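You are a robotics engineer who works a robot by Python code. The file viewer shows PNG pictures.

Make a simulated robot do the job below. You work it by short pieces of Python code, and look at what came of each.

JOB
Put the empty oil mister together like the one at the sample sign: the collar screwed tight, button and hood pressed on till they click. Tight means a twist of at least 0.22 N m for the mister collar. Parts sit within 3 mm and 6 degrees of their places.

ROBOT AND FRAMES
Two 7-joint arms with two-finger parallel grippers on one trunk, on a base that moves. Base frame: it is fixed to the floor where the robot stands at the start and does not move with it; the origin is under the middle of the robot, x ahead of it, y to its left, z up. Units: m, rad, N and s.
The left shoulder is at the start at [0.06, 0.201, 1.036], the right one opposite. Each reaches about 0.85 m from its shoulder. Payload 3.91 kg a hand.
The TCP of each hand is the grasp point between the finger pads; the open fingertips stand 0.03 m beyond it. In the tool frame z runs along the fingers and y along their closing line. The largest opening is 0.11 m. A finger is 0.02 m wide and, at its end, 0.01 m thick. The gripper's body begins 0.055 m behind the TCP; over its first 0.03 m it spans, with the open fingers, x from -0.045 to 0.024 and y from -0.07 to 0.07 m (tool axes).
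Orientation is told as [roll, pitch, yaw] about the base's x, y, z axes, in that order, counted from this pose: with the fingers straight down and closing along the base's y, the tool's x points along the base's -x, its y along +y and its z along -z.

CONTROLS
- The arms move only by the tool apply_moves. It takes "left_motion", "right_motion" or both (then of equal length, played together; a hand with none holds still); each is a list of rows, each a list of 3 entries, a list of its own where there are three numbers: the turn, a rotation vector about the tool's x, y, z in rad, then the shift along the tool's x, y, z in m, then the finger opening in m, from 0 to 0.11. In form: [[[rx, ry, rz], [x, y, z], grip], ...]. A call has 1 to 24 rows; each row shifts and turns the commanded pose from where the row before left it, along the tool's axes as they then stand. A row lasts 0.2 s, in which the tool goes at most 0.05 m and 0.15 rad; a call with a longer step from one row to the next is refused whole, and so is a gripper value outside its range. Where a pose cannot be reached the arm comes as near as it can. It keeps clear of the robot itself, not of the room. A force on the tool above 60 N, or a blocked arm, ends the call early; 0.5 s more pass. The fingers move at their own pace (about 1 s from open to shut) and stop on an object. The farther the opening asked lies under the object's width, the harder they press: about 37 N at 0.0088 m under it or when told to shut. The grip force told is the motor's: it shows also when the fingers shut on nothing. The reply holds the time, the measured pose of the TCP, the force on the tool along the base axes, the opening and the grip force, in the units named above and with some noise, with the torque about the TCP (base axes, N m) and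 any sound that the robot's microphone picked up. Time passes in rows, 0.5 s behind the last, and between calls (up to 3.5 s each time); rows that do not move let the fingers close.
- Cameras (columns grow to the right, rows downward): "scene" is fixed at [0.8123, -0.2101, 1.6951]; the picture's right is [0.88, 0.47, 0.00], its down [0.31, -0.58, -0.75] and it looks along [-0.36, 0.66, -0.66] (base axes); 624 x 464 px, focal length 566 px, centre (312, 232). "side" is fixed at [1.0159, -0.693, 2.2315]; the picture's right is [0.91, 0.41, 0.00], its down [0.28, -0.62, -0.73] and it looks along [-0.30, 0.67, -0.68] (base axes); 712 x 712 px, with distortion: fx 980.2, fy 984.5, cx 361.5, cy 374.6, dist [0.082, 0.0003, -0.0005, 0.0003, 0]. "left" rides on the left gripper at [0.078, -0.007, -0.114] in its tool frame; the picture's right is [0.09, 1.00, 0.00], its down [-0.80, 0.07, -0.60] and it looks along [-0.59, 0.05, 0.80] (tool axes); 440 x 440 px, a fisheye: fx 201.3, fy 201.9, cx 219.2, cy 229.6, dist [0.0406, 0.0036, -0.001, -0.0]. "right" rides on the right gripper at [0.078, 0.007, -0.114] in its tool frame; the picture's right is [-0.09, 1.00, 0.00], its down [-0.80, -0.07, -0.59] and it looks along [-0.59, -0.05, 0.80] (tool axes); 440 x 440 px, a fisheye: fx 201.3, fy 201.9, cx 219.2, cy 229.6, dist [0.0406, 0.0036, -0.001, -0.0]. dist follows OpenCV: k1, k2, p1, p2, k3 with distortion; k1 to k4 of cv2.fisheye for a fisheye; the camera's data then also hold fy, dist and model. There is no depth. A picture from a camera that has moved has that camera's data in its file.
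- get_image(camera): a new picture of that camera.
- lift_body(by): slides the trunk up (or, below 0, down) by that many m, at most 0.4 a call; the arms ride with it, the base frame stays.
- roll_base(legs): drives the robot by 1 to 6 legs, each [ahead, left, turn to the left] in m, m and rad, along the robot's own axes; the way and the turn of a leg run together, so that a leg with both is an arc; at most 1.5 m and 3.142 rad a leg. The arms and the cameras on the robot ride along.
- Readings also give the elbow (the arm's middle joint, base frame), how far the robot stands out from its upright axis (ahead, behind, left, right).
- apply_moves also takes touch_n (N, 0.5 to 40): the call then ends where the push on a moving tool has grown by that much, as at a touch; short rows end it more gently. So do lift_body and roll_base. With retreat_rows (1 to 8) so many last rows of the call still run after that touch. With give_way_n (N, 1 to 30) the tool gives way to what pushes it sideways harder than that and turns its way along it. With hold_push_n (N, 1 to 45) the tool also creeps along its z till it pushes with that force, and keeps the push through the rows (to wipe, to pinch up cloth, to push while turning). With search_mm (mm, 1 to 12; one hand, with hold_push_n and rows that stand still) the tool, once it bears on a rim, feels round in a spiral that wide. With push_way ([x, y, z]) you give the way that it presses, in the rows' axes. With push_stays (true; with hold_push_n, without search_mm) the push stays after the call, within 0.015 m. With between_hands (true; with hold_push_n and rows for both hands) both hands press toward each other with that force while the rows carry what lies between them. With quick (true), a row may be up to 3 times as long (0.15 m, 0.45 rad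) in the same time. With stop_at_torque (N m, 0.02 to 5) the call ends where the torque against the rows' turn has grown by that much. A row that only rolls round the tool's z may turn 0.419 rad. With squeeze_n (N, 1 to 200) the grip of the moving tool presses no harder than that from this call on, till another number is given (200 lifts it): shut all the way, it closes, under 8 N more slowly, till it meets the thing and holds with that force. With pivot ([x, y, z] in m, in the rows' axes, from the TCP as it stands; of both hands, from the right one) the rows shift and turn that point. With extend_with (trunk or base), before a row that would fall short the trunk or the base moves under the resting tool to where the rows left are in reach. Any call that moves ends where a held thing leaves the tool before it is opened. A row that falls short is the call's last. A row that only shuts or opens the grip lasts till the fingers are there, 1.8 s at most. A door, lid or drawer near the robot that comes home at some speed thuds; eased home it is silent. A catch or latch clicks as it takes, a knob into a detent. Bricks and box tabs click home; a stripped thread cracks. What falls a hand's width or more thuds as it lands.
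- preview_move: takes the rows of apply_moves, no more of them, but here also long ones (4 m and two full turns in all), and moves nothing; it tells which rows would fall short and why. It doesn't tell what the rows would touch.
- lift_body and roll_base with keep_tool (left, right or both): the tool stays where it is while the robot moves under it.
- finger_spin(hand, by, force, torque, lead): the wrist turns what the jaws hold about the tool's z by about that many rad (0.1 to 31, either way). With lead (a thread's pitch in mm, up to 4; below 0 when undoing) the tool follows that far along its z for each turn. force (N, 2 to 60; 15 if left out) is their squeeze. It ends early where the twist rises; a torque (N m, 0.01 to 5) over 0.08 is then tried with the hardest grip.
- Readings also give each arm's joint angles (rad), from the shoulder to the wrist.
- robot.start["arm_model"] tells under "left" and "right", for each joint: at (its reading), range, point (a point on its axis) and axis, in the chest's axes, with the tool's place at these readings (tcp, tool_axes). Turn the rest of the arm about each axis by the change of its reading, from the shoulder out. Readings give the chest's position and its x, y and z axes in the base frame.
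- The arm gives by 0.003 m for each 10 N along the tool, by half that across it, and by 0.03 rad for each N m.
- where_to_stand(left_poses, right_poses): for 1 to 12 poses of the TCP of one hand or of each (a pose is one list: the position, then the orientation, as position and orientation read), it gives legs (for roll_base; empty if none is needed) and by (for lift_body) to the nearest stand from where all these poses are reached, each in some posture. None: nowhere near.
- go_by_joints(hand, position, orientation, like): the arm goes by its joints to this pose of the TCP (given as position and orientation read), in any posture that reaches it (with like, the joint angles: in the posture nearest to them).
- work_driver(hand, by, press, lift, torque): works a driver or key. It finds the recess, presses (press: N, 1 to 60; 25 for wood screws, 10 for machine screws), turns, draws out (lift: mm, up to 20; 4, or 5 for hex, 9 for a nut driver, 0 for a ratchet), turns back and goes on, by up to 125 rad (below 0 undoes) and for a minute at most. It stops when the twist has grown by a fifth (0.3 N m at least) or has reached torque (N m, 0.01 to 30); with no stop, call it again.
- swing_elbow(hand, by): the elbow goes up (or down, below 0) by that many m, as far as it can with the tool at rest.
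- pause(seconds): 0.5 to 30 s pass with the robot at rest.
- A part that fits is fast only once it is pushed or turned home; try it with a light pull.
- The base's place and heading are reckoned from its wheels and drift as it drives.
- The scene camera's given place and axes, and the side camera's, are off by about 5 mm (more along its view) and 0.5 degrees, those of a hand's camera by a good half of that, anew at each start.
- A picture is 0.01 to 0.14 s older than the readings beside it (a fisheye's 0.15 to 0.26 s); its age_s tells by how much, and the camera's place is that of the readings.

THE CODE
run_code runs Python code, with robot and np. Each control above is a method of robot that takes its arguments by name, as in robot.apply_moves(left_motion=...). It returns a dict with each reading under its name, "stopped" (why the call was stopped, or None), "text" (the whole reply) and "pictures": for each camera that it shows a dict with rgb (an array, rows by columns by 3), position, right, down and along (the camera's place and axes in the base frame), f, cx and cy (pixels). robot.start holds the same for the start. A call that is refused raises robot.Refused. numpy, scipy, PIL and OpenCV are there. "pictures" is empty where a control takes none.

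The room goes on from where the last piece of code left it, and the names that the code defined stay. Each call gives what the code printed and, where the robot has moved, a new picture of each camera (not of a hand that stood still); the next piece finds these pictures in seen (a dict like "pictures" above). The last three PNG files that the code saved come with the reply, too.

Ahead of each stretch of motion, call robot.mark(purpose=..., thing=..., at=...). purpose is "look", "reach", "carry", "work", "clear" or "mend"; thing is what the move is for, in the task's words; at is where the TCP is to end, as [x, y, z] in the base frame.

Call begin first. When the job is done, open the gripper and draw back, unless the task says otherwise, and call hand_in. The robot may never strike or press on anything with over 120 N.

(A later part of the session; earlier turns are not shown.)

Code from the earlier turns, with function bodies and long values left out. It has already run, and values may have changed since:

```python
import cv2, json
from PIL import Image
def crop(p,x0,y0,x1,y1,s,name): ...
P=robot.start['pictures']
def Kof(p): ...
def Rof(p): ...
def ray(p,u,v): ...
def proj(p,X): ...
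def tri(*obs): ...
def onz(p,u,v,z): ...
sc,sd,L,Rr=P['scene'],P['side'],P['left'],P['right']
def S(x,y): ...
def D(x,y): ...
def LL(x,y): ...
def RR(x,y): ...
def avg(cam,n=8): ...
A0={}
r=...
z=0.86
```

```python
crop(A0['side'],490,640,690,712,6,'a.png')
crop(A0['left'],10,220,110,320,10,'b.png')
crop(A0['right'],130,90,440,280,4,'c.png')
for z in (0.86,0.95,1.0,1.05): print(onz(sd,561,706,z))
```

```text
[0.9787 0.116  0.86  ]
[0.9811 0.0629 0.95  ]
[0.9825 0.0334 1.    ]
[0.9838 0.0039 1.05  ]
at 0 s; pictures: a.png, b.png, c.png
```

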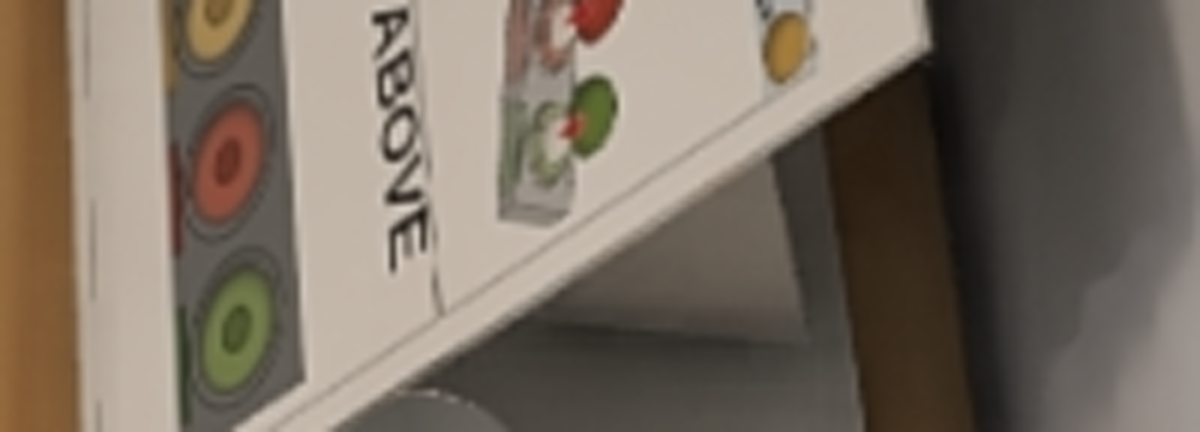

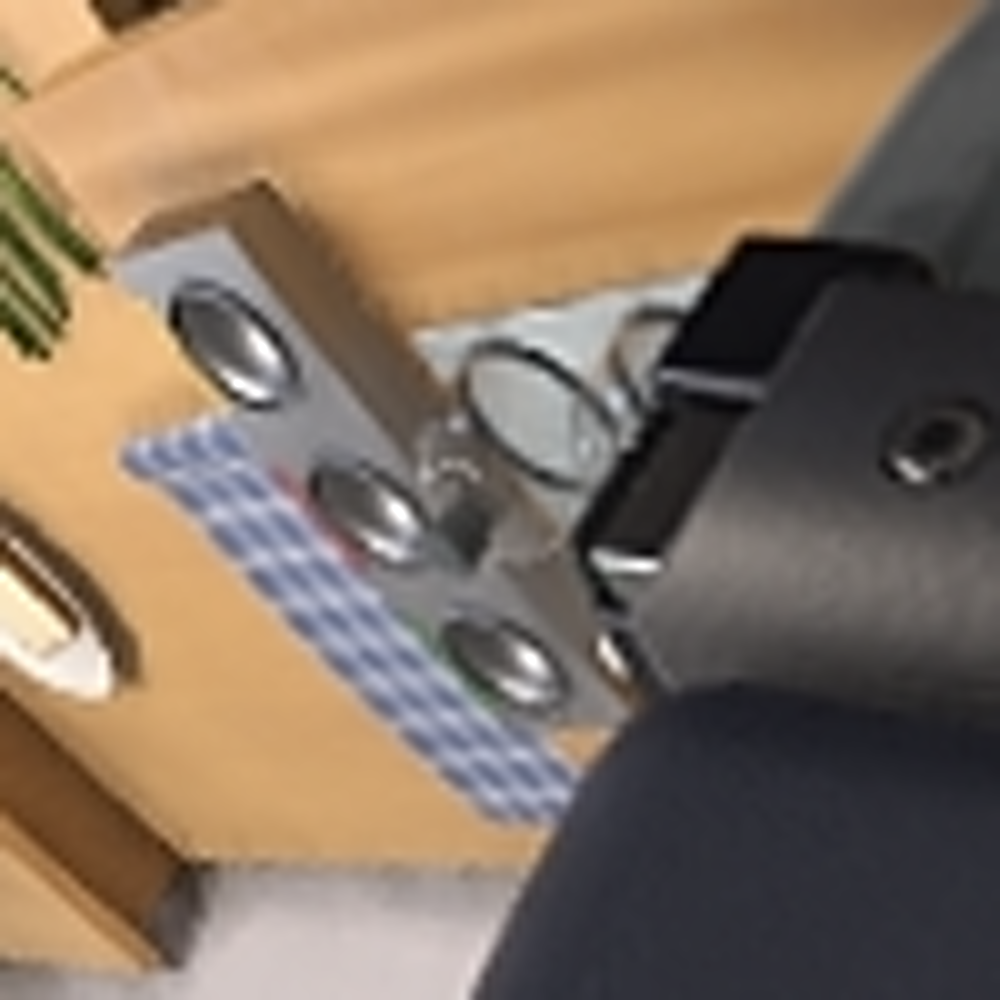

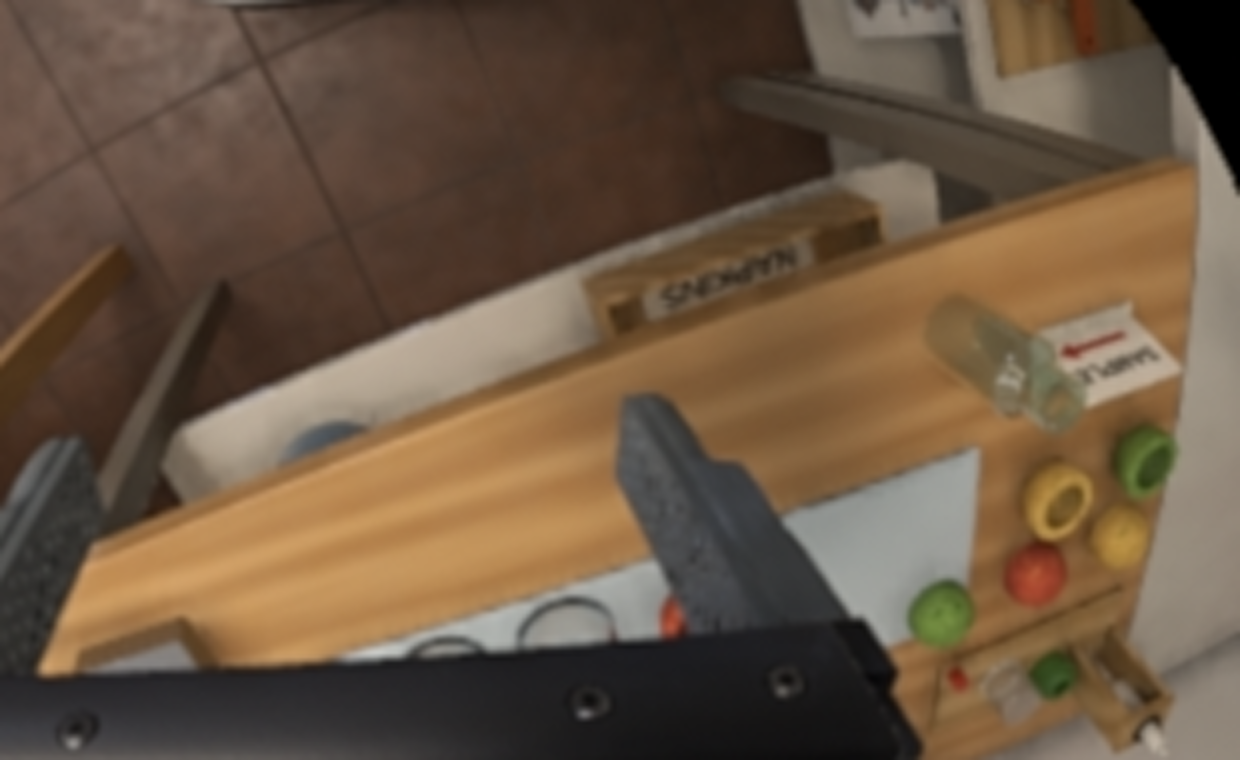

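```python
C0=np.array([0.328,0.595]); ang=np.arctan2(0.5667-0.3283,0.592+0.0798); print(np.degrees(ang))
U=np.array([np.cos(ang),np.sin(ang),0]); V=np.array([-np.sin(ang),np.cos(ang),0]); Z=np.array([0,0,1.])
def tf(X): d=np.array(X,float)-np.r_[C0,0]; return np.array([d@U,d@V,d[2]])
def ft(u,v,z): return np.r_[C0,0]+u*U+v*V+z*Z
for z in (0.2,0.3,0.35,0.4,0.45,0.5):
    print(z,tf(onz(Rr,130+185/4,90+430/4,z)),tf(onz(Rr,130+905/4,90+160/4,z)))
print('LED',tri((sc,66,405),(sd,97,568),(Rr,238,44)))
for uv in [(95,38),(100,46),(150,52),(210,52),(270,42),(318,26),(322,18)]: print('chest',onz(Rr,*uv,0.82),onz(Rr,*uv,0.78))
for uv in [(83,85),(95,97),(150,96),(168,85),(171,30),(165,10)]: print('base',onz(L,*uv,0.2),onz(L,*uv,0.3))
for uv in [(232,0),(245,70),(256,118)]: print('counter bottom',tf(onz(L,*uv,0.0)))
print('yellow sculpture top',tf(tri((sc,329,101),(sd,343,233))[0]), tf(onz(sc,296,211,0.86)))
crop(A0['left'],20,0,300,170,4,'a.png')
crop(A0['side'],0,330,300,712,3,'b.png')
```

```text
19.53812104075888
0.2 [ 0.1811 -1.017   0.2   ] [0.1912 0.1539 0.2   ]
0.3 [ 0.1443 -0.9735  0.3   ] [0.1535 0.0904 0.3   ]
0.35 [ 0.1259 -0.9517  0.35  ] [0.1346 0.0587 0.35  ]
0.4 [ 0.1074 -0.9299  0.4   ] [0.1157 0.027  0.4   ]
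0.45 [ 0.089  -0.9082  0.45  ] [ 0.0968 -0.0048  0.45  ]
0.5 [ 0.0706 -0.8864  0.5   ] [ 0.0779 -0.0365  0.5   ]
LED (array([0.1786, 0.0616, 0.8231]), [0.006151334646183093, 0.005875389412351822, 0.0028916263964020475])
chest [ 0.0952 -0.2493  0.82  ] [ 0.078  -0.2713  0.78  ]
chest [ 0.1198 -0.2395  0.82  ] [ 0.1047 -0.2607  0.78  ]
chest [ 0.1709 -0.1246  0.82  ] [ 0.1601 -0.136   0.78  ]
chest [0.1941 0.0016 0.82  ] [0.1852 0.0008 0.78  ]
chest [0.1762 0.1285 0.82  ] [0.1658 0.1384 0.78  ]
chest [0.127  0.2401 0.82  ] [0.1124 0.2594 0.78  ]
chest [0.1052 0.2512 0.82  ] [0.0888 0.2715 0.78  ]
base [ 0.1493 -0.2776  0.2   ] [ 0.159  -0.2082  0.3   ]
base [ 0.2279 -0.2021  0.2   ] [ 0.2304 -0.1397  0.3   ]
base [0.2484 0.1223 0.2   ] [0.249  0.1549 0.3   ]
base [0.1933 0.2157 0.2   ] [0.199  0.2397 0.3   ]
base [-0.0936  0.2155  0.2   ] [-0.0615  0.2395  0.3   ]
base [-0.2054  0.1776  0.2   ] [-0.1631  0.2051  0.3   ]
counter bottom [-0.689   0.1347  0.    ]
counter bottom [-0.2453  0.0993  0.    ]
counter bottom [0.0535 0.1009 0.    ]
yellow sculpture top [0.0526 0.1669 1.1126] [-0.0064  0.0972  0.86  ]
at 0 s; pictures: a.png, b.png
```

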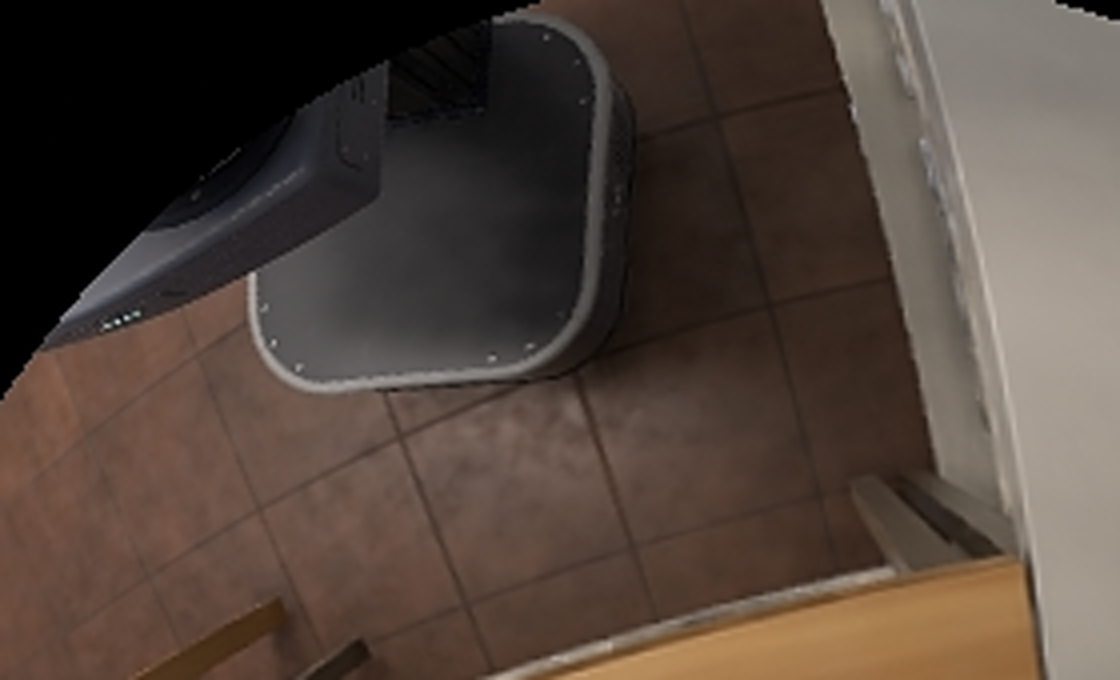

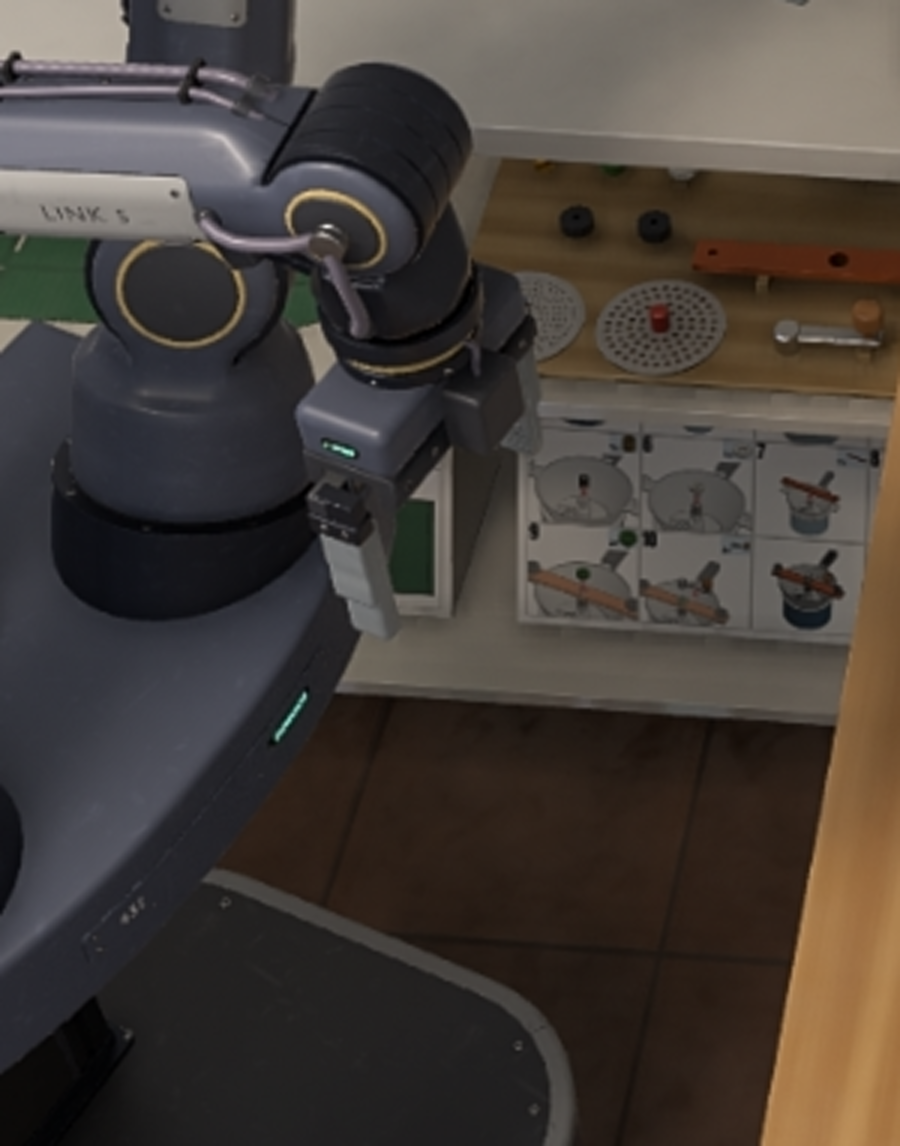

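```python
from scipy.spatial.transform import Rotation as Rot, Slerp
from scipy.optimize import least_squares
R0=np.diag([-1.,1,-1])
def o2R(o): return Rot.from_euler('xyz',o).as_matrix()@R0
def R2o(R): return Rot.from_matrix(R@R0.T).as_euler('xyz')
AM=robot.start['arm_model']
def fk(h,q,pts=False):
    m=AM[h]; R=np.eye(3); t=np.zeros(3); ps=[]
    for i in range(7):
        p=np.array(m['point'][i]); a=np.array(m['axis'][i]); a=a/np.linalg.norm(a)
        ps.append(R@p+t)
        Ri=Rot.from_rotvec(a*(q[i]-m['at'][i])).as_matrix()
        t=t+R@(p-Ri@p); R=R@Ri
    o=(R@np.array(m['tcp'])+t, R@np.array(m['tool_axes']).T)
    return o+(np.array(ps),) if pts else o
def ik(h,p,R,q0,w=0.003):
    rg=np.array(AM[h]['range'])
    def f(q):
        pp,RR_=fk(h,q); return np.r_[pp-p,0.3*Rot.from_matrix(RR_@R.T).as_rotvec(),w*(q-q0)]
    s=least_squares(f,np.clip(q0,rg[:,0]+1e-3,rg[:,1]-1e-3),bounds=(rg[:,0],rg[:,1]))
    return s.x,np.linalg.norm(s.fun[:6])
def sideR(az,pitch):
    z=np.array([np.cos(az)*np.cos(pitch),np.sin(az)*np.cos(pitch),-np.sin(pitch)])
    x=Z-z*(Z@z); x/=np.linalg.norm(x); return np.array([x,np.cross(z,x),z]).T
stand=ft(-0.258,-0.32,0); print('stand',stand)
for lift in (0.0,0.05,0.10):
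    ch=stand+Z*(1.036+lift); print('lift',lift)
    q=np.array(AM['left']['at'])
    for n,p in [('pump',(0.788,0.684,1.012)),('pump up',(0.788,0.684,1.125)),('over bottle',(0.466,0.389,1.125)),('bottle',(0.466,0.389,0.985)),('mid',(0.63,0.5,1.08)),('collar',(0.799,0.639,0.905)),('button',(0.786,0.509,0.902))]:
        q,e=ik('left',np.array(p)-ch,o2R([0,0,0.34]),q)
        print(n,q.round(2),round(e,4),'elbow',tf(fk('left',q,True)[2][3]+ch))
    q,e=ik('right',np.array([0.466,0.389,0.915])-ch,sideR(np.radians(112),np.radians(8)),np.array(AM['right']['at']))
    print('R',q.round(2),e,tf(fk('right',q,True)[2][3]+ch))
lp=[[0.788,0.684,1.012,0,0,0.34],[0.788,0.684,1.125,0,0,0.34],[0.466,0.389,1.125,0,0,0.34],[0.466,0.389,0.985,0,0,0.34],[0.799,0.639,0.905,0,0,0.34],[0.786,0.509,0.902,0,0,0.34]]
rp=[[0.466,0.389,0.915]+list(R2o(sideR(np.radians(112),np.radians(8))))]*6
print(robot.where_to_stand(left_poses=lp,right_poses=rp)['text'])
print(robot.where_to_stand(left_poses=lp)['text'])
```

```text
stand [0.1919 0.2071 0.    ]
lift 0.0
pump [ 0.34  0.9  -0.06  0.49 -0.28  1.62 -0.06] 0.0002 elbow [ 0.152  -0.0891  1.2029]
pump up [ 0.29  0.97 -0.07  0.03 -0.3   1.98 -0.13] 0.0187 elbow [ 0.1625 -0.109   1.1903]
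over bottle [-0.02 -0.2   0.4   1.95 -0.24  1.52  0.78] 0.0001 elbow [-0.1597 -0.0207  1.3474]
bottle [ 0.04 -0.04  0.34  2.31 -0.38  1.02  0.87] 0.0 elbow [-0.1106 -0.038   1.354 ]
mid [ 0.2   0.23  0.24  1.56 -0.41  1.39  0.45] 0.0001 elbow [-0.0233 -0.0565  1.341 ]
collar [ 0.4   0.95  0.17  0.79 -0.48  1.33  0.13] 0.0001 elbow [ 0.1584 -0.0768  1.1858]
button [ 0.22  0.85  0.16  1.13 -0.51  1.18  0.43] 0.0 elbow [ 0.1412 -0.1142  1.2271]
R [ 2.13 -1.25  2.53  1.96  1.89  1.65  0.34] 7.571442389281645e-05 [-0.0366 -0.3831  1.2306]
lift 0.05
pump [ 0.36  0.91 -0.06  0.63 -0.27  1.47 -0.05] 0.0001 elbow [ 0.1532 -0.0841  1.249 ]
pump up [ 0.32  1.03 -0.07  0.04 -0.28  1.93 -0.13] 0.0014 elbow [ 0.1724 -0.1074  1.2188]
over bottle [-0.   -0.17  0.38  2.1  -0.27  1.35  0.79] 0.0001 elbow [-0.1528 -0.0241  1.3993]
bottle [ 0.05  0.09  0.3   2.39 -0.51  0.82  0.97] 0.0 elbow [-0.0679 -0.0516  1.4024]
mid [ 0.24  0.27  0.23  1.67 -0.43  1.24  0.47] 0.0001 elbow [-0.0102 -0.0564  1.3858]
collar [ 0.43  1.01  0.17  0.83 -0.5   1.23  0.14] 0.0001 elbow [ 0.1676 -0.0744  1.2148]
button [ 0.24  0.93  0.14  1.15 -0.53  1.07  0.44] 0.0 elbow [ 0.1551 -0.1165  1.2555]
R [ 2.18 -1.39  2.57  1.9   1.93  1.67  0.26] 8.049059310157699e-05 [-0.0119 -0.3728  1.2363]
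lift 0.1
pump [ 0.38  0.95 -0.07  0.71 -0.27  1.35 -0.04] 0.0001 elbow [ 0.1593 -0.0815  1.2864]
pump up [ 0.33  0.91 -0.07  0.44 -0.27  1.66 -0.07] 0.0001 elbow [ 0.1533 -0.092   1.3018]
over bottle [ 0.01 -0.12  0.35  2.22 -0.31  1.17  0.82] 0.0001 elbow [-0.1344 -0.0302  1.4521]
bottle [ 0.01  0.26  0.19  2.45 -0.71  0.62  1.14] 0.0001 elbow [-0.0156 -0.0747  1.4431]
mid [ 0.25  0.33  0.19  1.75 -0.47  1.09  0.49] 0.0001 elbow [ 0.0087 -0.0591  1.428 ]
collar [ 0.45  1.09  0.15  0.82 -0.51  1.14  0.14] 0.0001 elbow [ 0.1774 -0.075   1.239 ]
button [ 0.26  1.01  0.12  1.15 -0.54  0.98  0.45] 0.0 elbow [ 0.169  -0.1217  1.2801]
R [ 2.21 -1.47  2.57  1.86  1.94  1.66  0.22] 0.0219446381265372 [-0.0012 -0.3699  1.2624]
legs: [[0.15, 0.3, 0.0], [0.0, 0.0, -0.262]]
by: 0.1
legs: [[0.225, 0.3, 0.0]]
by: 0.1
at 0 s; pictures: scene, side
```

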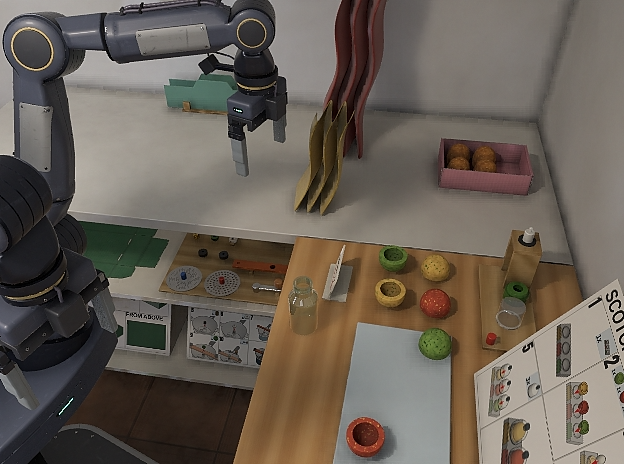

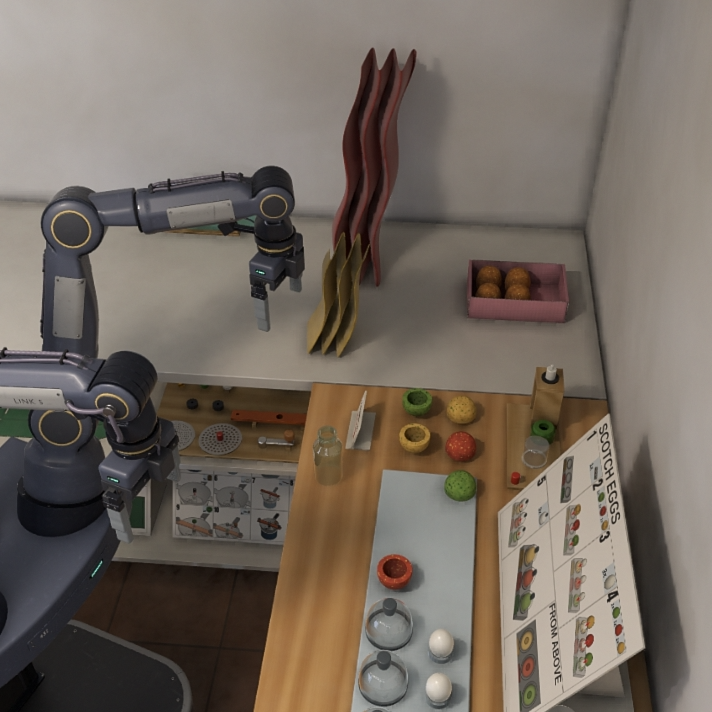

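```python
rng=np.random.default_rng(0)
for lift in (0.07,):
    ch=stand+Z*(1.036+lift); sols=[]
    rg=np.array(AM['right']['range'])
    for i in range(80):
        q0=rng.uniform(rg[:,0],rg[:,1])
        q,e=ik('right',np.array([0.466,0.389,0.915])-ch,sideR(np.radians(112),np.radians(8)),q0,0.001)
        if e<1e-3: sols.append((q,tf(fk('right',q,True)[2][3]+ch),np.min(np.minimum(q-rg[:,0],rg[:,1]-q))))
    sols.sort(key=lambda s:s[1][1])
    for q,el,m in sols: print(q.round(2),el.round(2),round(m,2))
```

```text
[ 0.44  1.76  0.93  1.87 -0.33  0.35  1.44] [-0.02 -0.74  1.  ] 0.3
[ 0.43  1.75  0.93  1.87 -0.3   0.35  1.42] [-0.02 -0.74  1.  ] 0.31
[ 0.49  1.83  1.    1.87 -0.62  0.4   1.68] [-0.04 -0.73  0.97] 0.23
[ 0.41  1.72  0.9   1.87 -0.17  0.34  1.3 ] [-0.02 -0.73  1.01] 0.33
[ 0.51  1.85  1.01  1.87 -0.68  0.41  1.73] [-0.04 -0.73  0.96] 0.21
[ 0.4   1.71  0.89  1.87 -0.08  0.34  1.22] [-0.01 -0.73  1.02] 0.35
[0.37 1.68 0.86 1.87 0.05 0.34 1.11] [-0.01 -0.73  1.03] 0.38
[0.36 1.67 0.85 1.87 0.11 0.34 1.06] [-0.01 -0.73  1.03] 0.39
[0.36 1.66 0.84 1.87 0.13 0.34 1.05] [-0.01 -0.73  1.04] 0.4
[0.33 1.63 0.81 1.87 0.28 0.35 0.92] [-0.   -0.73  1.05] 0.42
[ 0.33  1.63  0.81  1.87 -2.86 -0.35 -2.22] [-0.   -0.73  1.05] 0.0
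[ 0.33  1.63  0.81  1.87 -2.86 -0.35 -2.22] [-0.   -0.73  1.05] 0.0
[ 0.33  1.63  0.81  1.87 -2.86 -0.35 -2.22] [-0.   -0.73  1.05] 0.0
[ 0.56  1.94  1.08  1.87  2.23 -0.49 -1.23] [-0.06 -0.73  0.93] 0.12
[ 0.32  1.62  0.8   1.87 -2.81 -0.35 -2.27] [-0.   -0.73  1.05] 0.06
[0.31 1.61 0.78 1.87 0.42 0.36 0.8 ] [ 0.   -0.72  1.06] 0.45
[ 0.58  1.98  1.11  1.87 -1.    0.53  1.97] [-0.06 -0.72  0.92] 0.08
[ 0.58  1.99  1.11  1.87  2.13 -0.54 -1.17] [-0.06 -0.72  0.92] 0.07
[ 0.24  1.55  0.71  1.87 -2.47 -0.41 -2.55] [ 0.01 -0.72  1.09] 0.39
[ 0.62  2.06  1.16  1.87  2.01 -0.61 -1.09] [-0.08 -0.71  0.9 ] 0.0
[ 0.62  2.06  1.16  1.87  2.01 -0.61 -1.09] [-0.08 -0.71  0.9 ] 0.0
[ 0.62  2.06  1.16  1.87  2.01 -0.61 -1.09] [-0.08 -0.71  0.9 ] 0.0
[ 0.62  2.06  1.16  1.87 -1.13  0.61  2.05] [-0.08 -0.71  0.9 ] 0.0
[0.18 1.49 0.64 1.87 0.87 0.47 0.44] [ 0.02 -0.7   1.11] 0.56
[ 0.15  1.48  0.61  1.87 -2.21 -0.5  -2.74] [ 0.02 -0.7   1.12] 0.26
[ 0.12  1.46  0.58  1.87 -2.15 -0.53 -2.79] [ 0.03 -0.69  1.13] 0.21
[0.1  1.44 0.56 1.87 1.04 0.55 0.32] [ 0.03 -0.69  1.13] 0.62
[ 0.09  1.44  0.54  1.87 -2.08 -0.57 -2.83] [ 0.03 -0.68  1.14] 0.17
[0.06 1.42 0.51 1.87 1.12 0.6  0.27] [ 0.03 -0.68  1.15] 0.64
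[0.05 1.42 0.5  1.87 1.12 0.61 0.27] [ 0.03 -0.68  1.15] 0.64
[0.03 1.4  0.48 1.87 1.16 0.63 0.25] [ 0.03 -0.67  1.16] 0.66
[-0.05  1.37  0.4   1.87  1.26  0.72  0.2 ] [ 0.04 -0.65  1.18] 0.69
[-0.05  1.37  0.39  1.87 -1.88 -0.72 -2.95] [ 0.04 -0.65  1.18] 0.06
[-0.1   1.35  0.34  1.87 -1.83 -0.77 -2.97] [ 0.04 -0.64  1.19] 0.03
[-0.13  1.34  0.31  1.87  1.34  0.8   0.16] [ 0.04 -0.63  1.19] 0.72
[-0.17  1.33  0.26  1.87  1.38  0.85  0.15] [ 0.04 -0.62  1.2 ] 0.73
[-0.18  1.33  0.25  1.87  1.39  0.86  0.15] [ 0.04 -0.61  1.2 ] 0.73
[-0.21  1.32  0.22  1.87 -1.72 -0.9  -3.  ] [ 0.04 -0.6   1.21] 0.0
[-0.41  1.3   0.    1.87  1.57  1.1   0.12] [ 0.04 -0.55  1.24] 0.76
[-0.64  1.32 -0.24  1.87 -1.42 -1.35 -3.  ] [ 0.03 -0.47  1.25] 0.0
[-0.65  1.32 -0.25  1.87 -1.42 -1.35 -3.  ] [ 0.03 -0.47  1.25] 0.0
[-0.73  1.35 -0.33  1.87 -1.36 -1.44 -2.99] [ 0.02 -0.44  1.25] 0.02
[-0.82  1.39 -0.43  1.87  1.85  1.54  0.18] [ 0.01 -0.41  1.25] 0.46
[-0.84  1.39 -0.46  1.87  1.87  1.57  0.19] [ 0.01 -0.4   1.25] 0.44
[ 2.19 -1.46  2.57  1.87 -1.18 -1.69 -2.91] [-0.01 -0.37  1.24] 0.0
[ 2.19 -1.46  2.57  1.87 -1.18 -1.69 -2.91] [-0.01 -0.37  1.24] 0.0
[ 2.19 -1.46  2.56  1.87  1.96  1.7   0.23] [-0.01 -0.37  1.24] 0.0
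[ 2.18 -1.47  2.55  1.87  1.97  1.71  0.24] [-0.01 -0.36  1.23] 0.0
[ 2.18 -1.47  2.55  1.87  1.97  1.71  0.24] [-0.01 -0.36  1.23] 0.0
[ 2.18 -1.47  2.55  1.87  1.97  1.71  0.24] [-0.01 -0.36  1.23] 0.0
[ 2.18 -1.47  2.55  1.87 -1.17 -1.71 -2.9 ] [-0.01 -0.36  1.23] 0.0
[ 2.18 -1.47  2.55  1.87 -1.17 -1.71 -2.9 ] [-0.01 -0.36  1.23] 0.0
[ 2.18 -1.47  2.55  1.87 -1.17 -1.71 -2.9 ] [-0.01 -0.36  1.23] 0.0
[-0.97  1.47 -0.6   1.87  1.98  1.72  0.24] [-0.01 -0.36  1.23] 0.29
[-1.03  1.51 -0.66  1.87 -1.11 -1.78 -2.87] [-0.02 -0.34  1.22] 0.14
[-1.18  1.65 -0.83  1.87 -0.92 -1.98 -2.74] [-0.05 -0.29  1.19] 0.03
[-1.2   1.68 -0.86  1.87  2.25  2.01  0.43] [-0.05 -0.28  1.18] 0.0
[-1.2   1.68 -0.86  1.87  2.25  2.01  0.43] [-0.05 -0.28  1.18] 0.0
at 0 s; pictures: none, as the robot has not moved
```

```python
robot.mark(purpose="reach",thing="pump of the oil mister",at=[0.525,0.69,1.263])
r=robot.lift_body(by=0.09); print(r['stopped'])
r=robot.roll_base(legs=[[0.192,0.205,0.0]]); print(r['text'])
last=r
```

```text
None
t: 4.0
left_position: [0.5281, 0.6901, 1.2639]
left_orientation: [-0.002, 0.004, -0.002]
left_force: [0.0, 0.2, 0.0]
left_moment: [-0.03, 0.02, 0.0]
left_opening: 0.1101
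left_grasp_force: 0.1
left_joint angles: [0.489, 0.023, -0.003, 1.285, -0.307, 1.662, -0.548]
left_elbow: [0.2589, 0.5274, 1.441]
right_position: [0.5706, 0.2123, 1.2711]
right_orientation: [-0.002, 0.003, -0.005]
right_force: [-0.2, 0.1, 0.9]
right_moment: [-0.02, 0.04, 0.0]
right_opening: 0.1099
right_grasp_force: 0.0
right_joint angles: [1.634, -0.771, 1.765, 1.314, 0.412, 1.705, 0.222]
right_elbow: [0.2667, 0.1437, 1.4342]
trunk travel left (down, up): [-0.57, 0.02]
robot x, y, heading: [0.1947, 0.2081, -0.002]
stands out: [0.423, 0.287, 0.554, 0.287]
chest position: [0.1937, 0.2088, 1.1261]
chest axes: [[1.0, -0.0026, -0.0014], [0.0026, 1.0, -0.0016], [0.0014, 0.0016, 1.0]]
at 4 s; pictures: scene, right, left, side
```

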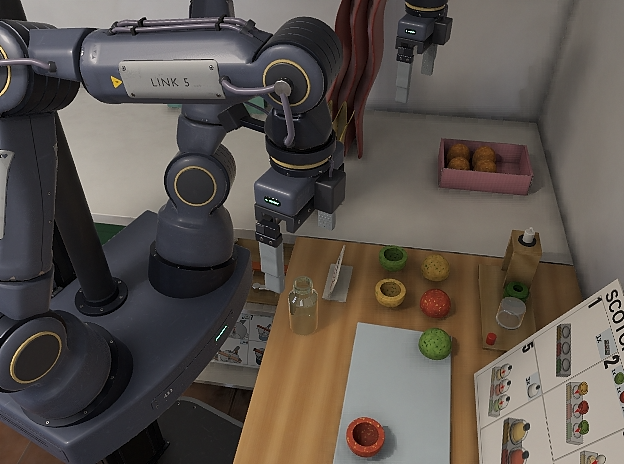

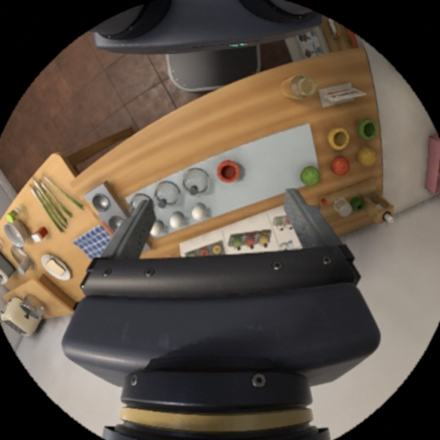

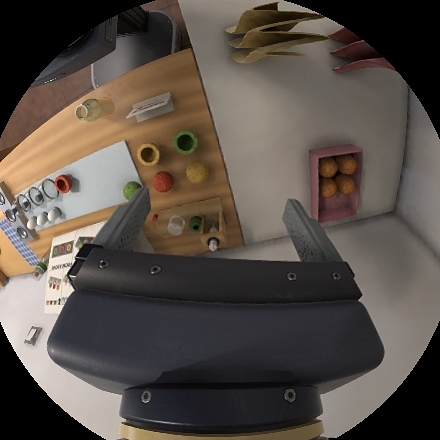

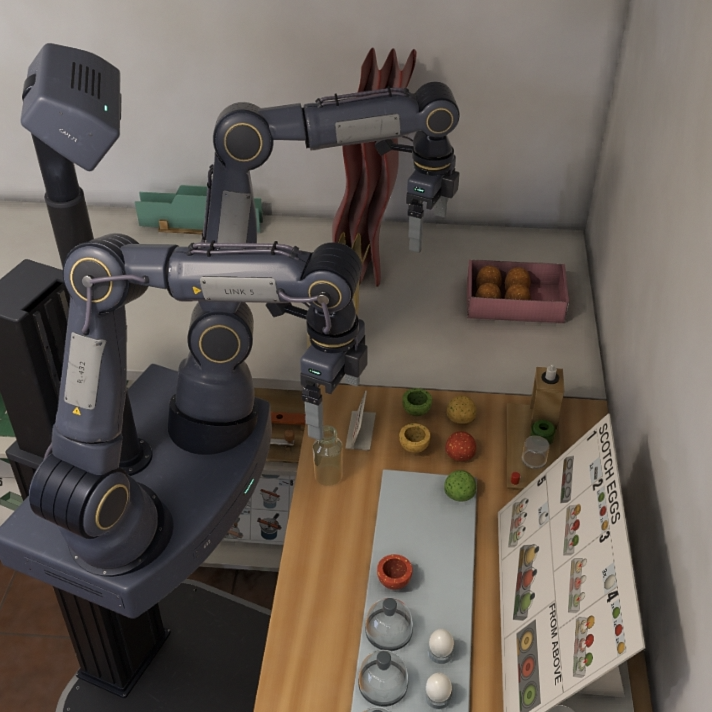

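```python
A1={}
for c in ['scene','side','left','right']:
    A1[c],r=avg(c)
crop(A1['left'],10,235,90,305,14,'a.png')
crop(A1['left'],60,40,260,265,5,'b.png')
crop(A1['right'],210,40,410,250,5,'c.png')
for c in ['left','right']: print({a:b for a,b in A1[c].items() if a!='rgb'})
```

```text
{'position': array([0.4516, 0.6834, 1.3771]), 'right': array([-0.0863,  0.9962, -0.0021]), 'down': array([0.8026, 0.0708, 0.5922]), 'along': array([ 0.5903,  0.0495, -0.8057]), 'f': 201.3, 'cx': 219.2, 'cy': 229.6, 'fy': 201.9, 'dist': array([ 0.0406,  0.0036, -0.001 , -0.    ]), 'model': 'fisheye', 'age_s': 0.228}
{'position': array([0.4939, 0.2192, 1.3834]), 'right': array([ 0.0924,  0.9957, -0.0018]), 'down': array([ 0.8004, -0.0732,  0.5951]), 'along': array([ 0.5923, -0.0564, -0.8037]), 'f': 201.3, 'cx': 219.2, 'cy': 229.6, 'fy': 201.9, 'dist': array([ 0.0406,  0.0036, -0.001 , -0.    ]), 'model': 'fisheye', 'age_s': 0.24}
at 4 s; pictures: a.png, b.png, c.png
```

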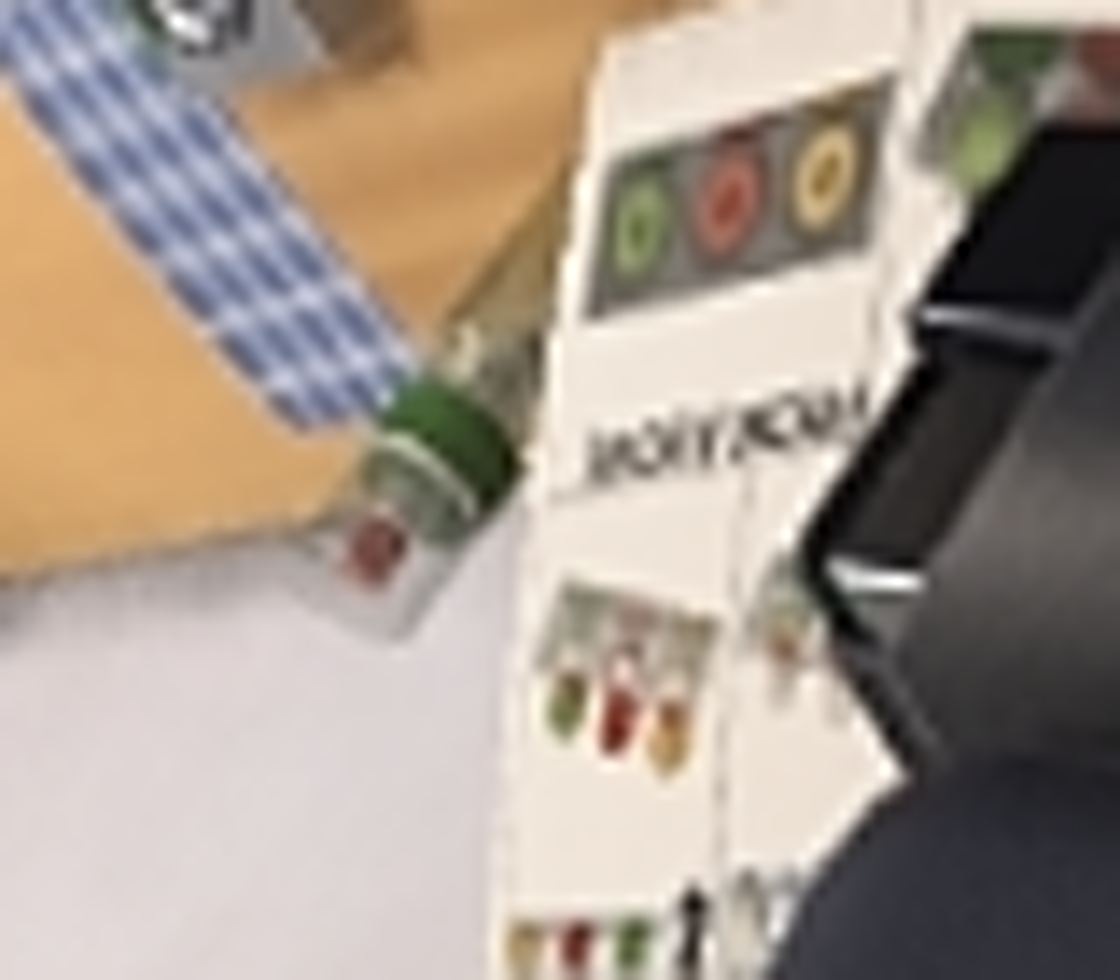

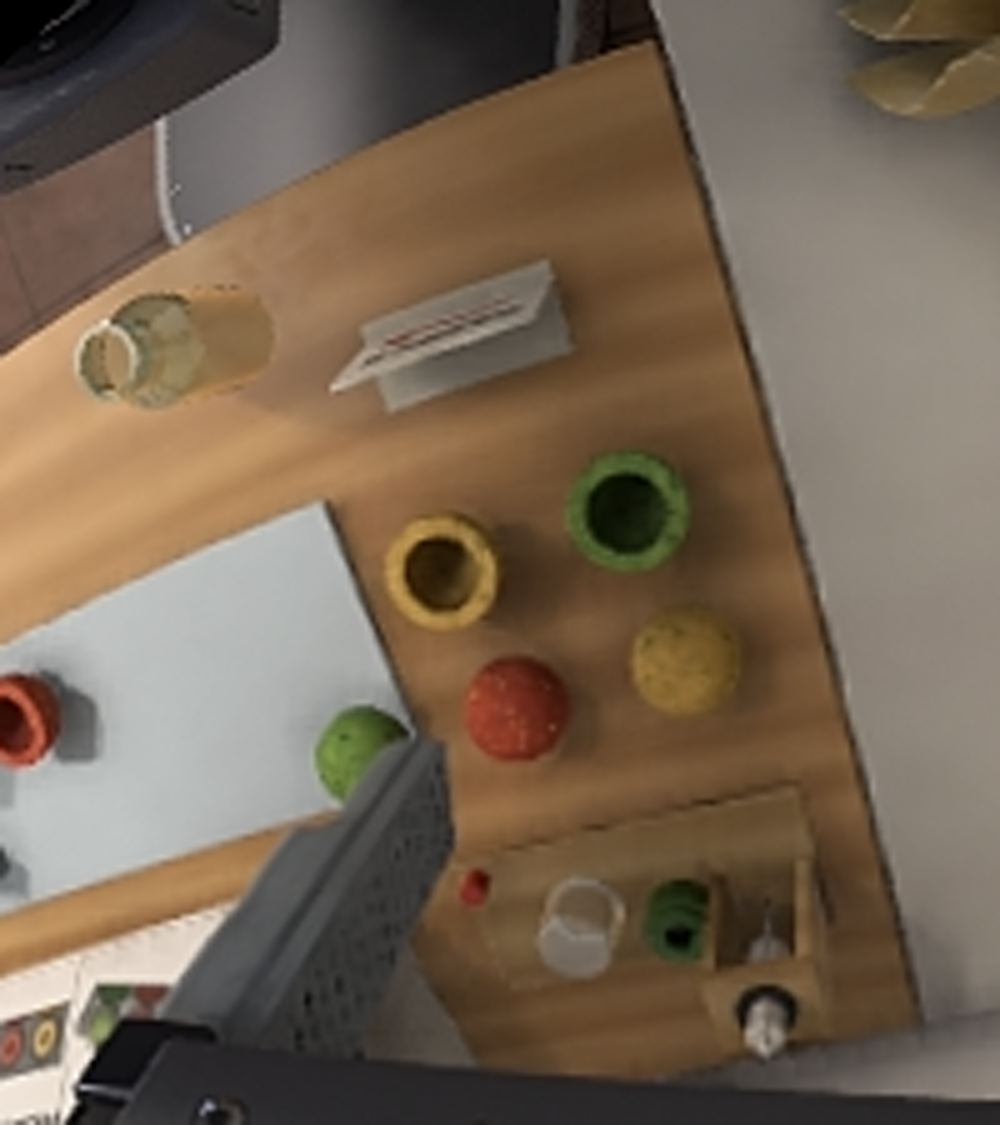

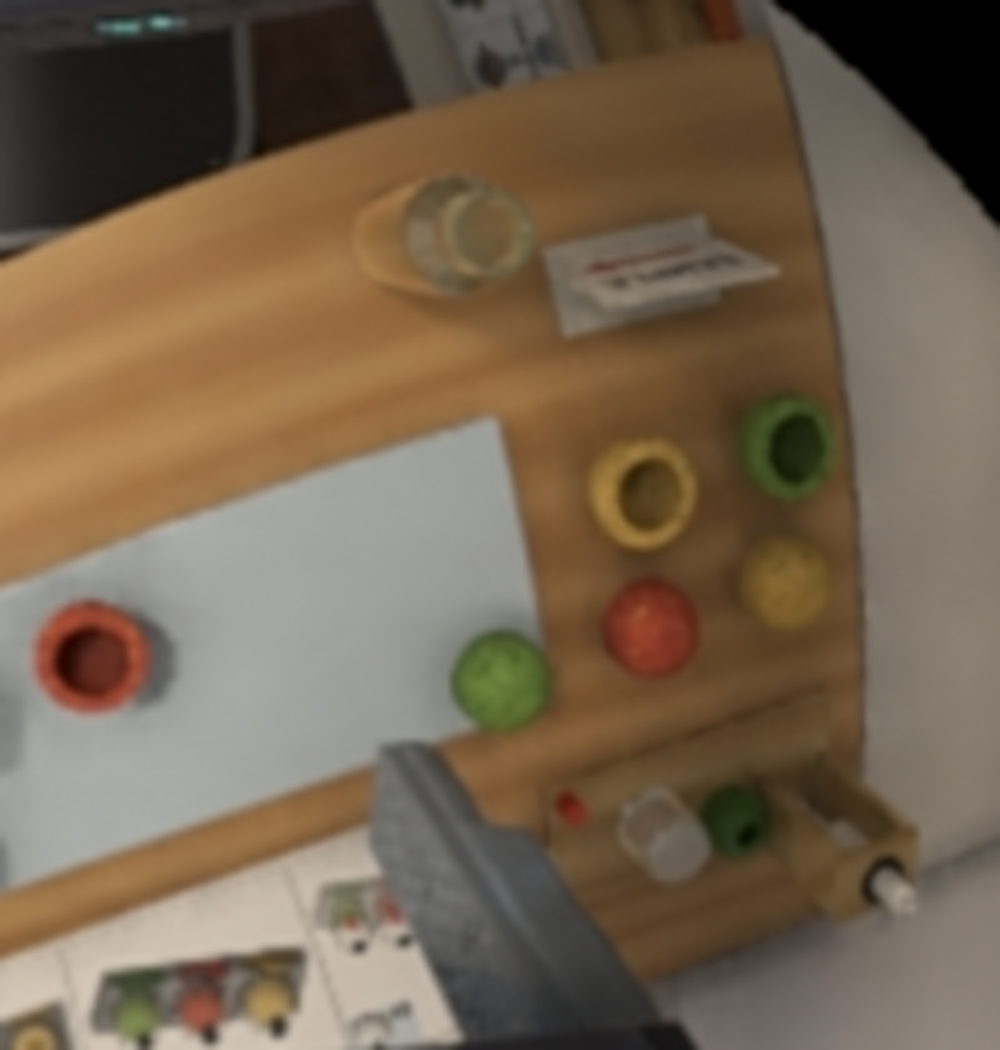

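```python
def cp(x0,y0,s): return lambda x,y:(x0+(x+.5)/s-.5,y0+(y+.5)/s-.5)
views={}
def addview(name,p,cam,epoch,f,pts): views[name]=dict(p=p,cam=cam,epoch=epoch,pts={k:f(*v) for k,v in pts.items()})
addview('sc',sc,'scene',0,cp(270,210,4),dict(tc=(105,107),mc=(352,449),s1=(209,354),s2=(304,368),s3=(331,226),s4=(243,215),yb=(482,315),gb=(494,178),t1=(836,220),t2=(850,550),tip=(1045,73),col=(990,313),but=(887,501),mouth=(132,289),rb=(382,890),hoodt=(974,381),hoodb=(955,437),fl=(1028,120)))
addview('sd',sd,'side',0,cp(290,350,4),dict(tc=(92,131),mc=(372,479),s1=(222,395),s2=(320,400),s3=(343,251),s4=(248,243),yb=(499,335),gb=(509,190),t1=(868,213),t2=(869,550),tip=(1048,63),col=(1014,305),but=(903,498),mouth=(149,331),rb=(419,872),hoodt=(988,378),hoodb=(978,435),fl=(1041,110)))
addview('L0',L,'left',0,cp(120,150,6),dict(mc=(447,452),yb=(620,567),gb=(850,520),mouth=(268,400)))
addview('R0',Rr,'right',0,cp(220,100,5),dict(mc=(775,511),tc=(1043,155),yb=(884,583),gb=(993,528),mouth=(874,460),tip=(1003,890),col=(877,802),but=(752,803)))
addview('L1',A1['left'],'left',1,cp(60,40,5),dict(tc=(653,41),mc=(324,501),s1=(362,328),s2=(391,411),s3=(574,350),s4=(548,260),yb=(440,573),gb=(628,513),t1=(797,789),tip=(765,1048),col=(679,936),but=(474,892),mouth=(106,360),hoodt=(576,945),hoodb=(585,912),fl=(767,1008)))
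addview('R1',A1['right'],'right',1,cp(210,40,5),dict(tc=(770,41),mc=(497,416),s1=(545,248),s2=(565,336),s3=(719,300),s4=(702,216),yb=(649,494),gb=(797,448),rb=(91,659),t1=(823,692),tip=(908,905),col=(745,830),but=(574,812),mouth=(492,235),hoodt=(675,850),hoodb=(652,820),fl=(884,880)))
def corr(p,c,od=None):
    q=dict(p); R=Rof(p); u_,s_,vt=np.linalg.svd(R); R=u_@vt
    pos=np.array(p['position'])+R.T@c[:3]; R=Rot.from_rotvec(c[3:]).as_matrix()@R
    if od is not None:
        Q=Rot.from_rotvec([0,0,od[2]]).as_matrix(); pos=Q@pos+np.r_[od[:2],0]; R=R@Q.T
    q['position']=pos; q['right'],q['down'],q['along']=R; return q
CAL={}
def ba():
    global CAL,OD,PT
    names=sorted({k for v in views.values() for k in v['pts'] if sum(k in w['pts'] for w in views.values())>1})
    X0=[tri(*[(v['p'],*v['pts'][k]) for v in views.values() if k in v['pts']])[0] for k in names]
    cams=['scene','side','left','right']; hv=[n for n,v in views.items() if v['cam'] in('left','right')]
    def f(x,show=False):
        c=dict(zip(cams,x[:24].reshape(4,6))); od=x[24:27]; n=27+6*len(hv); e=dict(zip(hv,x[27:n].reshape(-1,6))); X=dict(zip(names,x[n:].reshape(-1,3))); res=[]
        for vn,v in views.items():
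            p=corr(v['p'],c[v['cam']]+e.get(vn,0),od if v['epoch']==0 else None)
            ks=[k for k in v['pts'] if k in X]
            d=np.atleast_2d(proj(p,[X[k] for k in ks]))-np.array([v['pts'][k] for k in ks]); res+=list(d.ravel()/0.35)
            if show: print(vn,'rms',np.sqrt((d**2).mean()).round(2),{k:x.round(1).tolist() for k,x in zip(ks,d) if np.abs(x).max()>0.7})
        for k in cams: res+=list(c[k]/(np.array([.005,.005,.01,.009,.009,.009]) if k in cams[:2] else np.array([.003,.003,.003,.005,.005,.005])))
        for k in hv: res+=list(e[k]/np.array([.0005]*3+[.0015]*3))
        res+=list(od/np.array([.004,.004,.005])); return np.array(res)
    s=least_squares(f,np.r_[np.zeros(27+6*len(hv)),np.ravel(X0)],loss='soft_l1',x_scale=0.003)
    f(s.x,True); CAL=dict(zip(cams,s.x[:24].reshape(4,6))); OD=s.x[24:27]; PT=dict(zip(names,s.x[27+6*len(hv):].reshape(-1,3)))
    print(CAL,OD)
    for k in names: print(k,PT[k],tf(PT[k]))
ba()
def cc(p,cam): return corr(p,CAL[cam],OD if cam in('scene','side') else None)
for i in range(3):
    r=robot.get_image(camera='left'); print(r.keys(), r['pictures']['left']['position'],r['pictures']['left']['along'])
```

```text
sc rms 0.15 {}
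sd rms 0.21 {}
L0 rms 0.28 {}
R0 rms 0.46 {'yb': [-0.7, -0.1], 'gb': [-0.4, 0.8], 'tip': [0.2, -0.9]}
L1 rms 0.18 {}
R1 rms 0.34 {'tc': [-0.1, -0.9], 'fl': [-0.8, -0.4]}
{'scene': array([ 0.0001,  0.0089,  0.0011, -0.004 ,  0.0041,  0.0045]), 'side': array([ 0.0001, -0.0035, -0.0011,  0.0006, -0.0037,  0.0001]), 'left': array([ 0.0004, -0.    ,  0.0024, -0.0008, -0.0037, -0.0043]), 'right': array([-0.0004,  0.0001, -0.0037,  0.0007,  0.0009,  0.0042])} [ 0.0007  0.0033 -0.0009]
but [0.7888 0.5171 0.8792] [ 0.4082 -0.2275  0.8792]
col [0.8019 0.6451 0.8904] [ 0.4634 -0.1113  0.8904]
fl [0.7895 0.6977 0.9685] [ 0.4693 -0.0575  0.9685]
gb [0.556  0.6142 0.8957] [ 0.2213 -0.0581  0.8957]
hoodb [0.8063 0.5835 0.8645] [ 0.4469 -0.1708  0.8645]
hoodt [0.8061 0.5843 0.9019] [ 0.447  -0.1699  0.9019]
mc [0.5576 0.4436 0.8615] [ 0.1658 -0.2194  0.8615]
mouth [0.4679 0.3941 0.9688] [ 0.0646 -0.2361  0.9688]
rb [0.6712 0.2229 0.899 ] [ 0.199  -0.4655  0.899 ]
s1 [0.468  0.4691 0.8552] [ 0.0899 -0.1654  0.8552]
s2 [0.5128 0.4837 0.8554] [ 0.1369 -0.1667  0.8554]
s3 [0.4827 0.5792 0.8562] [ 0.1406 -0.0666  0.8562]
s4 [0.4379 0.5651 0.856 ] [ 0.0936 -0.065   0.856 ]
t1 [0.7145 0.7064 0.861 ] [ 0.4015 -0.0243  0.861 ]
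t2 [0.7806 0.4993 0.8588] [ 0.3946 -0.2415  0.8588]
tc [0.3293 0.609  0.8523] [0.0059 0.0128 0.8523]
tip [0.7896 0.6969 0.9988] [ 0.4691 -0.0583  0.9988]
yb [0.5882 0.5204 0.8971] [ 0.2203 -0.1573  0.8971]
dict_keys(['stopped', 'text', 'taken', 'pictures']) [0.4516 0.6834 1.3771] [ 0.5903  0.0495 -0.8057]
dict_keys(['stopped', 'text', 'taken', 'pictures']) [0.4516 0.6834 1.3771] [ 0.5903  0.0495 -0.8057]
dict_keys(['stopped', 'text', 'taken', 'pictures']) [0.4516 0.6834 1.3771] [ 0.5903  0.0495 -0.8057]
at 4 s; pictures: none, as the robot has not moved
```

```python
def circ(c,rad,n=72,ax=Z):
    a=np.linspace(0,2*np.pi,n); ax=np.array(ax)/np.linalg.norm(ax); e1=np.cross(ax,[0,1,0.01]); e1/=np.linalg.norm(e1); e2=np.cross(ax,e1)
    return np.array(c)+rad*(np.outer(np.cos(a),e1)+np.outer(np.sin(a),e2))
def over(p,cam,box,s,curves,name,gain=1.0,raw=False):
    x0,y0,x1,y1=box; q=p if raw else cc(p,cam)
    c=np.clip(np.asarray(p['rgb'],float)[y0:y1,x0:x1]*gain,0,255).astype(np.uint8); c=cv2.resize(c,None,fx=s,fy=s,interpolation=cv2.INTER_CUBIC)
    for cu in curves:
        for u,v in np.atleast_2d(proj(q,cu)):
            cv2.circle(c,(int(round((u-x0+.5)*s-.5)),int(round((v-y0+.5)*s-.5))),1,(0,255,255),-1)
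    Image.fromarray(c).save(name)
B=PT['mouth'].copy()
def bz(z): return np.array([B[0],B[1],z])
cur=[circ(B,0.0155,30),circ(bz(0.854),0.025,30),circ(bz(0.935),0.025,30)]
over(A0['side'],'side',(300,415,360,495),12,cur,'a.png',1.4)
over(A1['scene'],'scene',(275,265,335,345),12,cur,'b.png',1.4)
RS=sideR(np.radians(112),np.radians(6)); G=bz(0.915)
pre=G-0.11*RS[:,2]+Z*0.065
def chest(r): return np.array(r['chest position']),np.array(r['chest axes']).T
def ikw(h,p,R,q0,w=0.003):
    c,Rc=chest(last); return ik(h,Rc.T@(np.array(p)-c),Rc.T@R,np.array(q0,float),w)
qg,e=ikw('right',G,RS,[-0.05,1.37,0.4,1.87,1.26,0.72,0.2]); print(qg,e)
qp,e=ikw('right',pre,RS,qg); print(qp,e,pre,R2o(RS))
q0=np.array(last['right_joint angles']); c,Rc=chest(last)
for s in np.linspace(0,1,11):
    p,R,ps=fk('right',q0+(qp-q0)*s,True); print(round(s,1),tf(c+Rc@p),R[:,2],'el',tf(c+Rc@ps[3]),'wr',tf(c+Rc@ps[5]))
```

```text
[-0.0359  1.4472  0.3797  1.8126  1.2356  0.7534  0.1702] 5.36736678799628e-06
[0.0786 1.0778 0.2791 1.9506 1.0622 0.9763 0.3949] 2.6385700118396894e-05 [0.5089 0.2927 0.9915] [ 0.      1.4661 -1.1868]
0.0 [ 0.0989 -0.4431  1.2715] [ 0.0021  0.0009 -1.    ] el [-0.208  -0.4051  1.4346] wr [ 0.0988 -0.4429  1.4765]
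0.1 [ 0.079  -0.4589  1.3217] [ 0.0991  0.2529 -0.9624] el [-0.2583 -0.4501  1.4547] wr [ 0.0428 -0.5006  1.5191]
0.2 [ 0.0642 -0.4829  1.3541] [ 0.1382  0.494  -0.8584] el [-0.2944 -0.5061  1.4625] wr [ 0.0037 -0.5685  1.5303]
0.3 [ 0.0595 -0.5099  1.3667] [ 0.1242  0.6971 -0.7062] el [-0.3123 -0.5677  1.4594] wr [-0.0123 -0.6357  1.5118]
0.4 [ 0.0674 -0.5324  1.359 ] [ 0.0726  0.8452 -0.5296] el [-0.3099 -0.6289  1.4468] wr [-0.0047 -0.6905  1.4678]
0.5 [ 0.0862 -0.5429  1.3314] [ 0.0033  0.9352 -0.3542] el [-0.2875 -0.6835  1.4268] wr [ 0.0212 -0.7231  1.4044]
0.6 [ 0.1103 -0.5349  1.286 ] [-0.0673  0.9768 -0.2036] el [-0.2474 -0.7255  1.4011] wr [ 0.0559 -0.7281  1.328 ]
0.7 [ 0.1303 -0.5059  1.2253] [-0.1325  0.9865 -0.0961] el [-0.194  -0.7504  1.3713] wr [ 0.0878 -0.7054  1.2453]
0.8 [ 0.1357 -0.4583  1.153 ] [-0.1971  0.9795 -0.0428] el [-0.1331 -0.755   1.3388] wr [ 0.1062 -0.6609  1.1621]
0.9 [ 0.1172 -0.4004  1.0734] [-0.2736  0.9607 -0.047 ] el [-0.0712 -0.7385  1.3044] wr [ 0.1037 -0.6048  1.0833]
1.0 [ 0.0693 -0.3454  0.9915] [-0.3748  0.9213 -0.1036] el [-0.0149 -0.7021  1.2685] wr [ 0.0781 -0.5491  1.0129]
at 4 s; pictures: a.png, b.png
```

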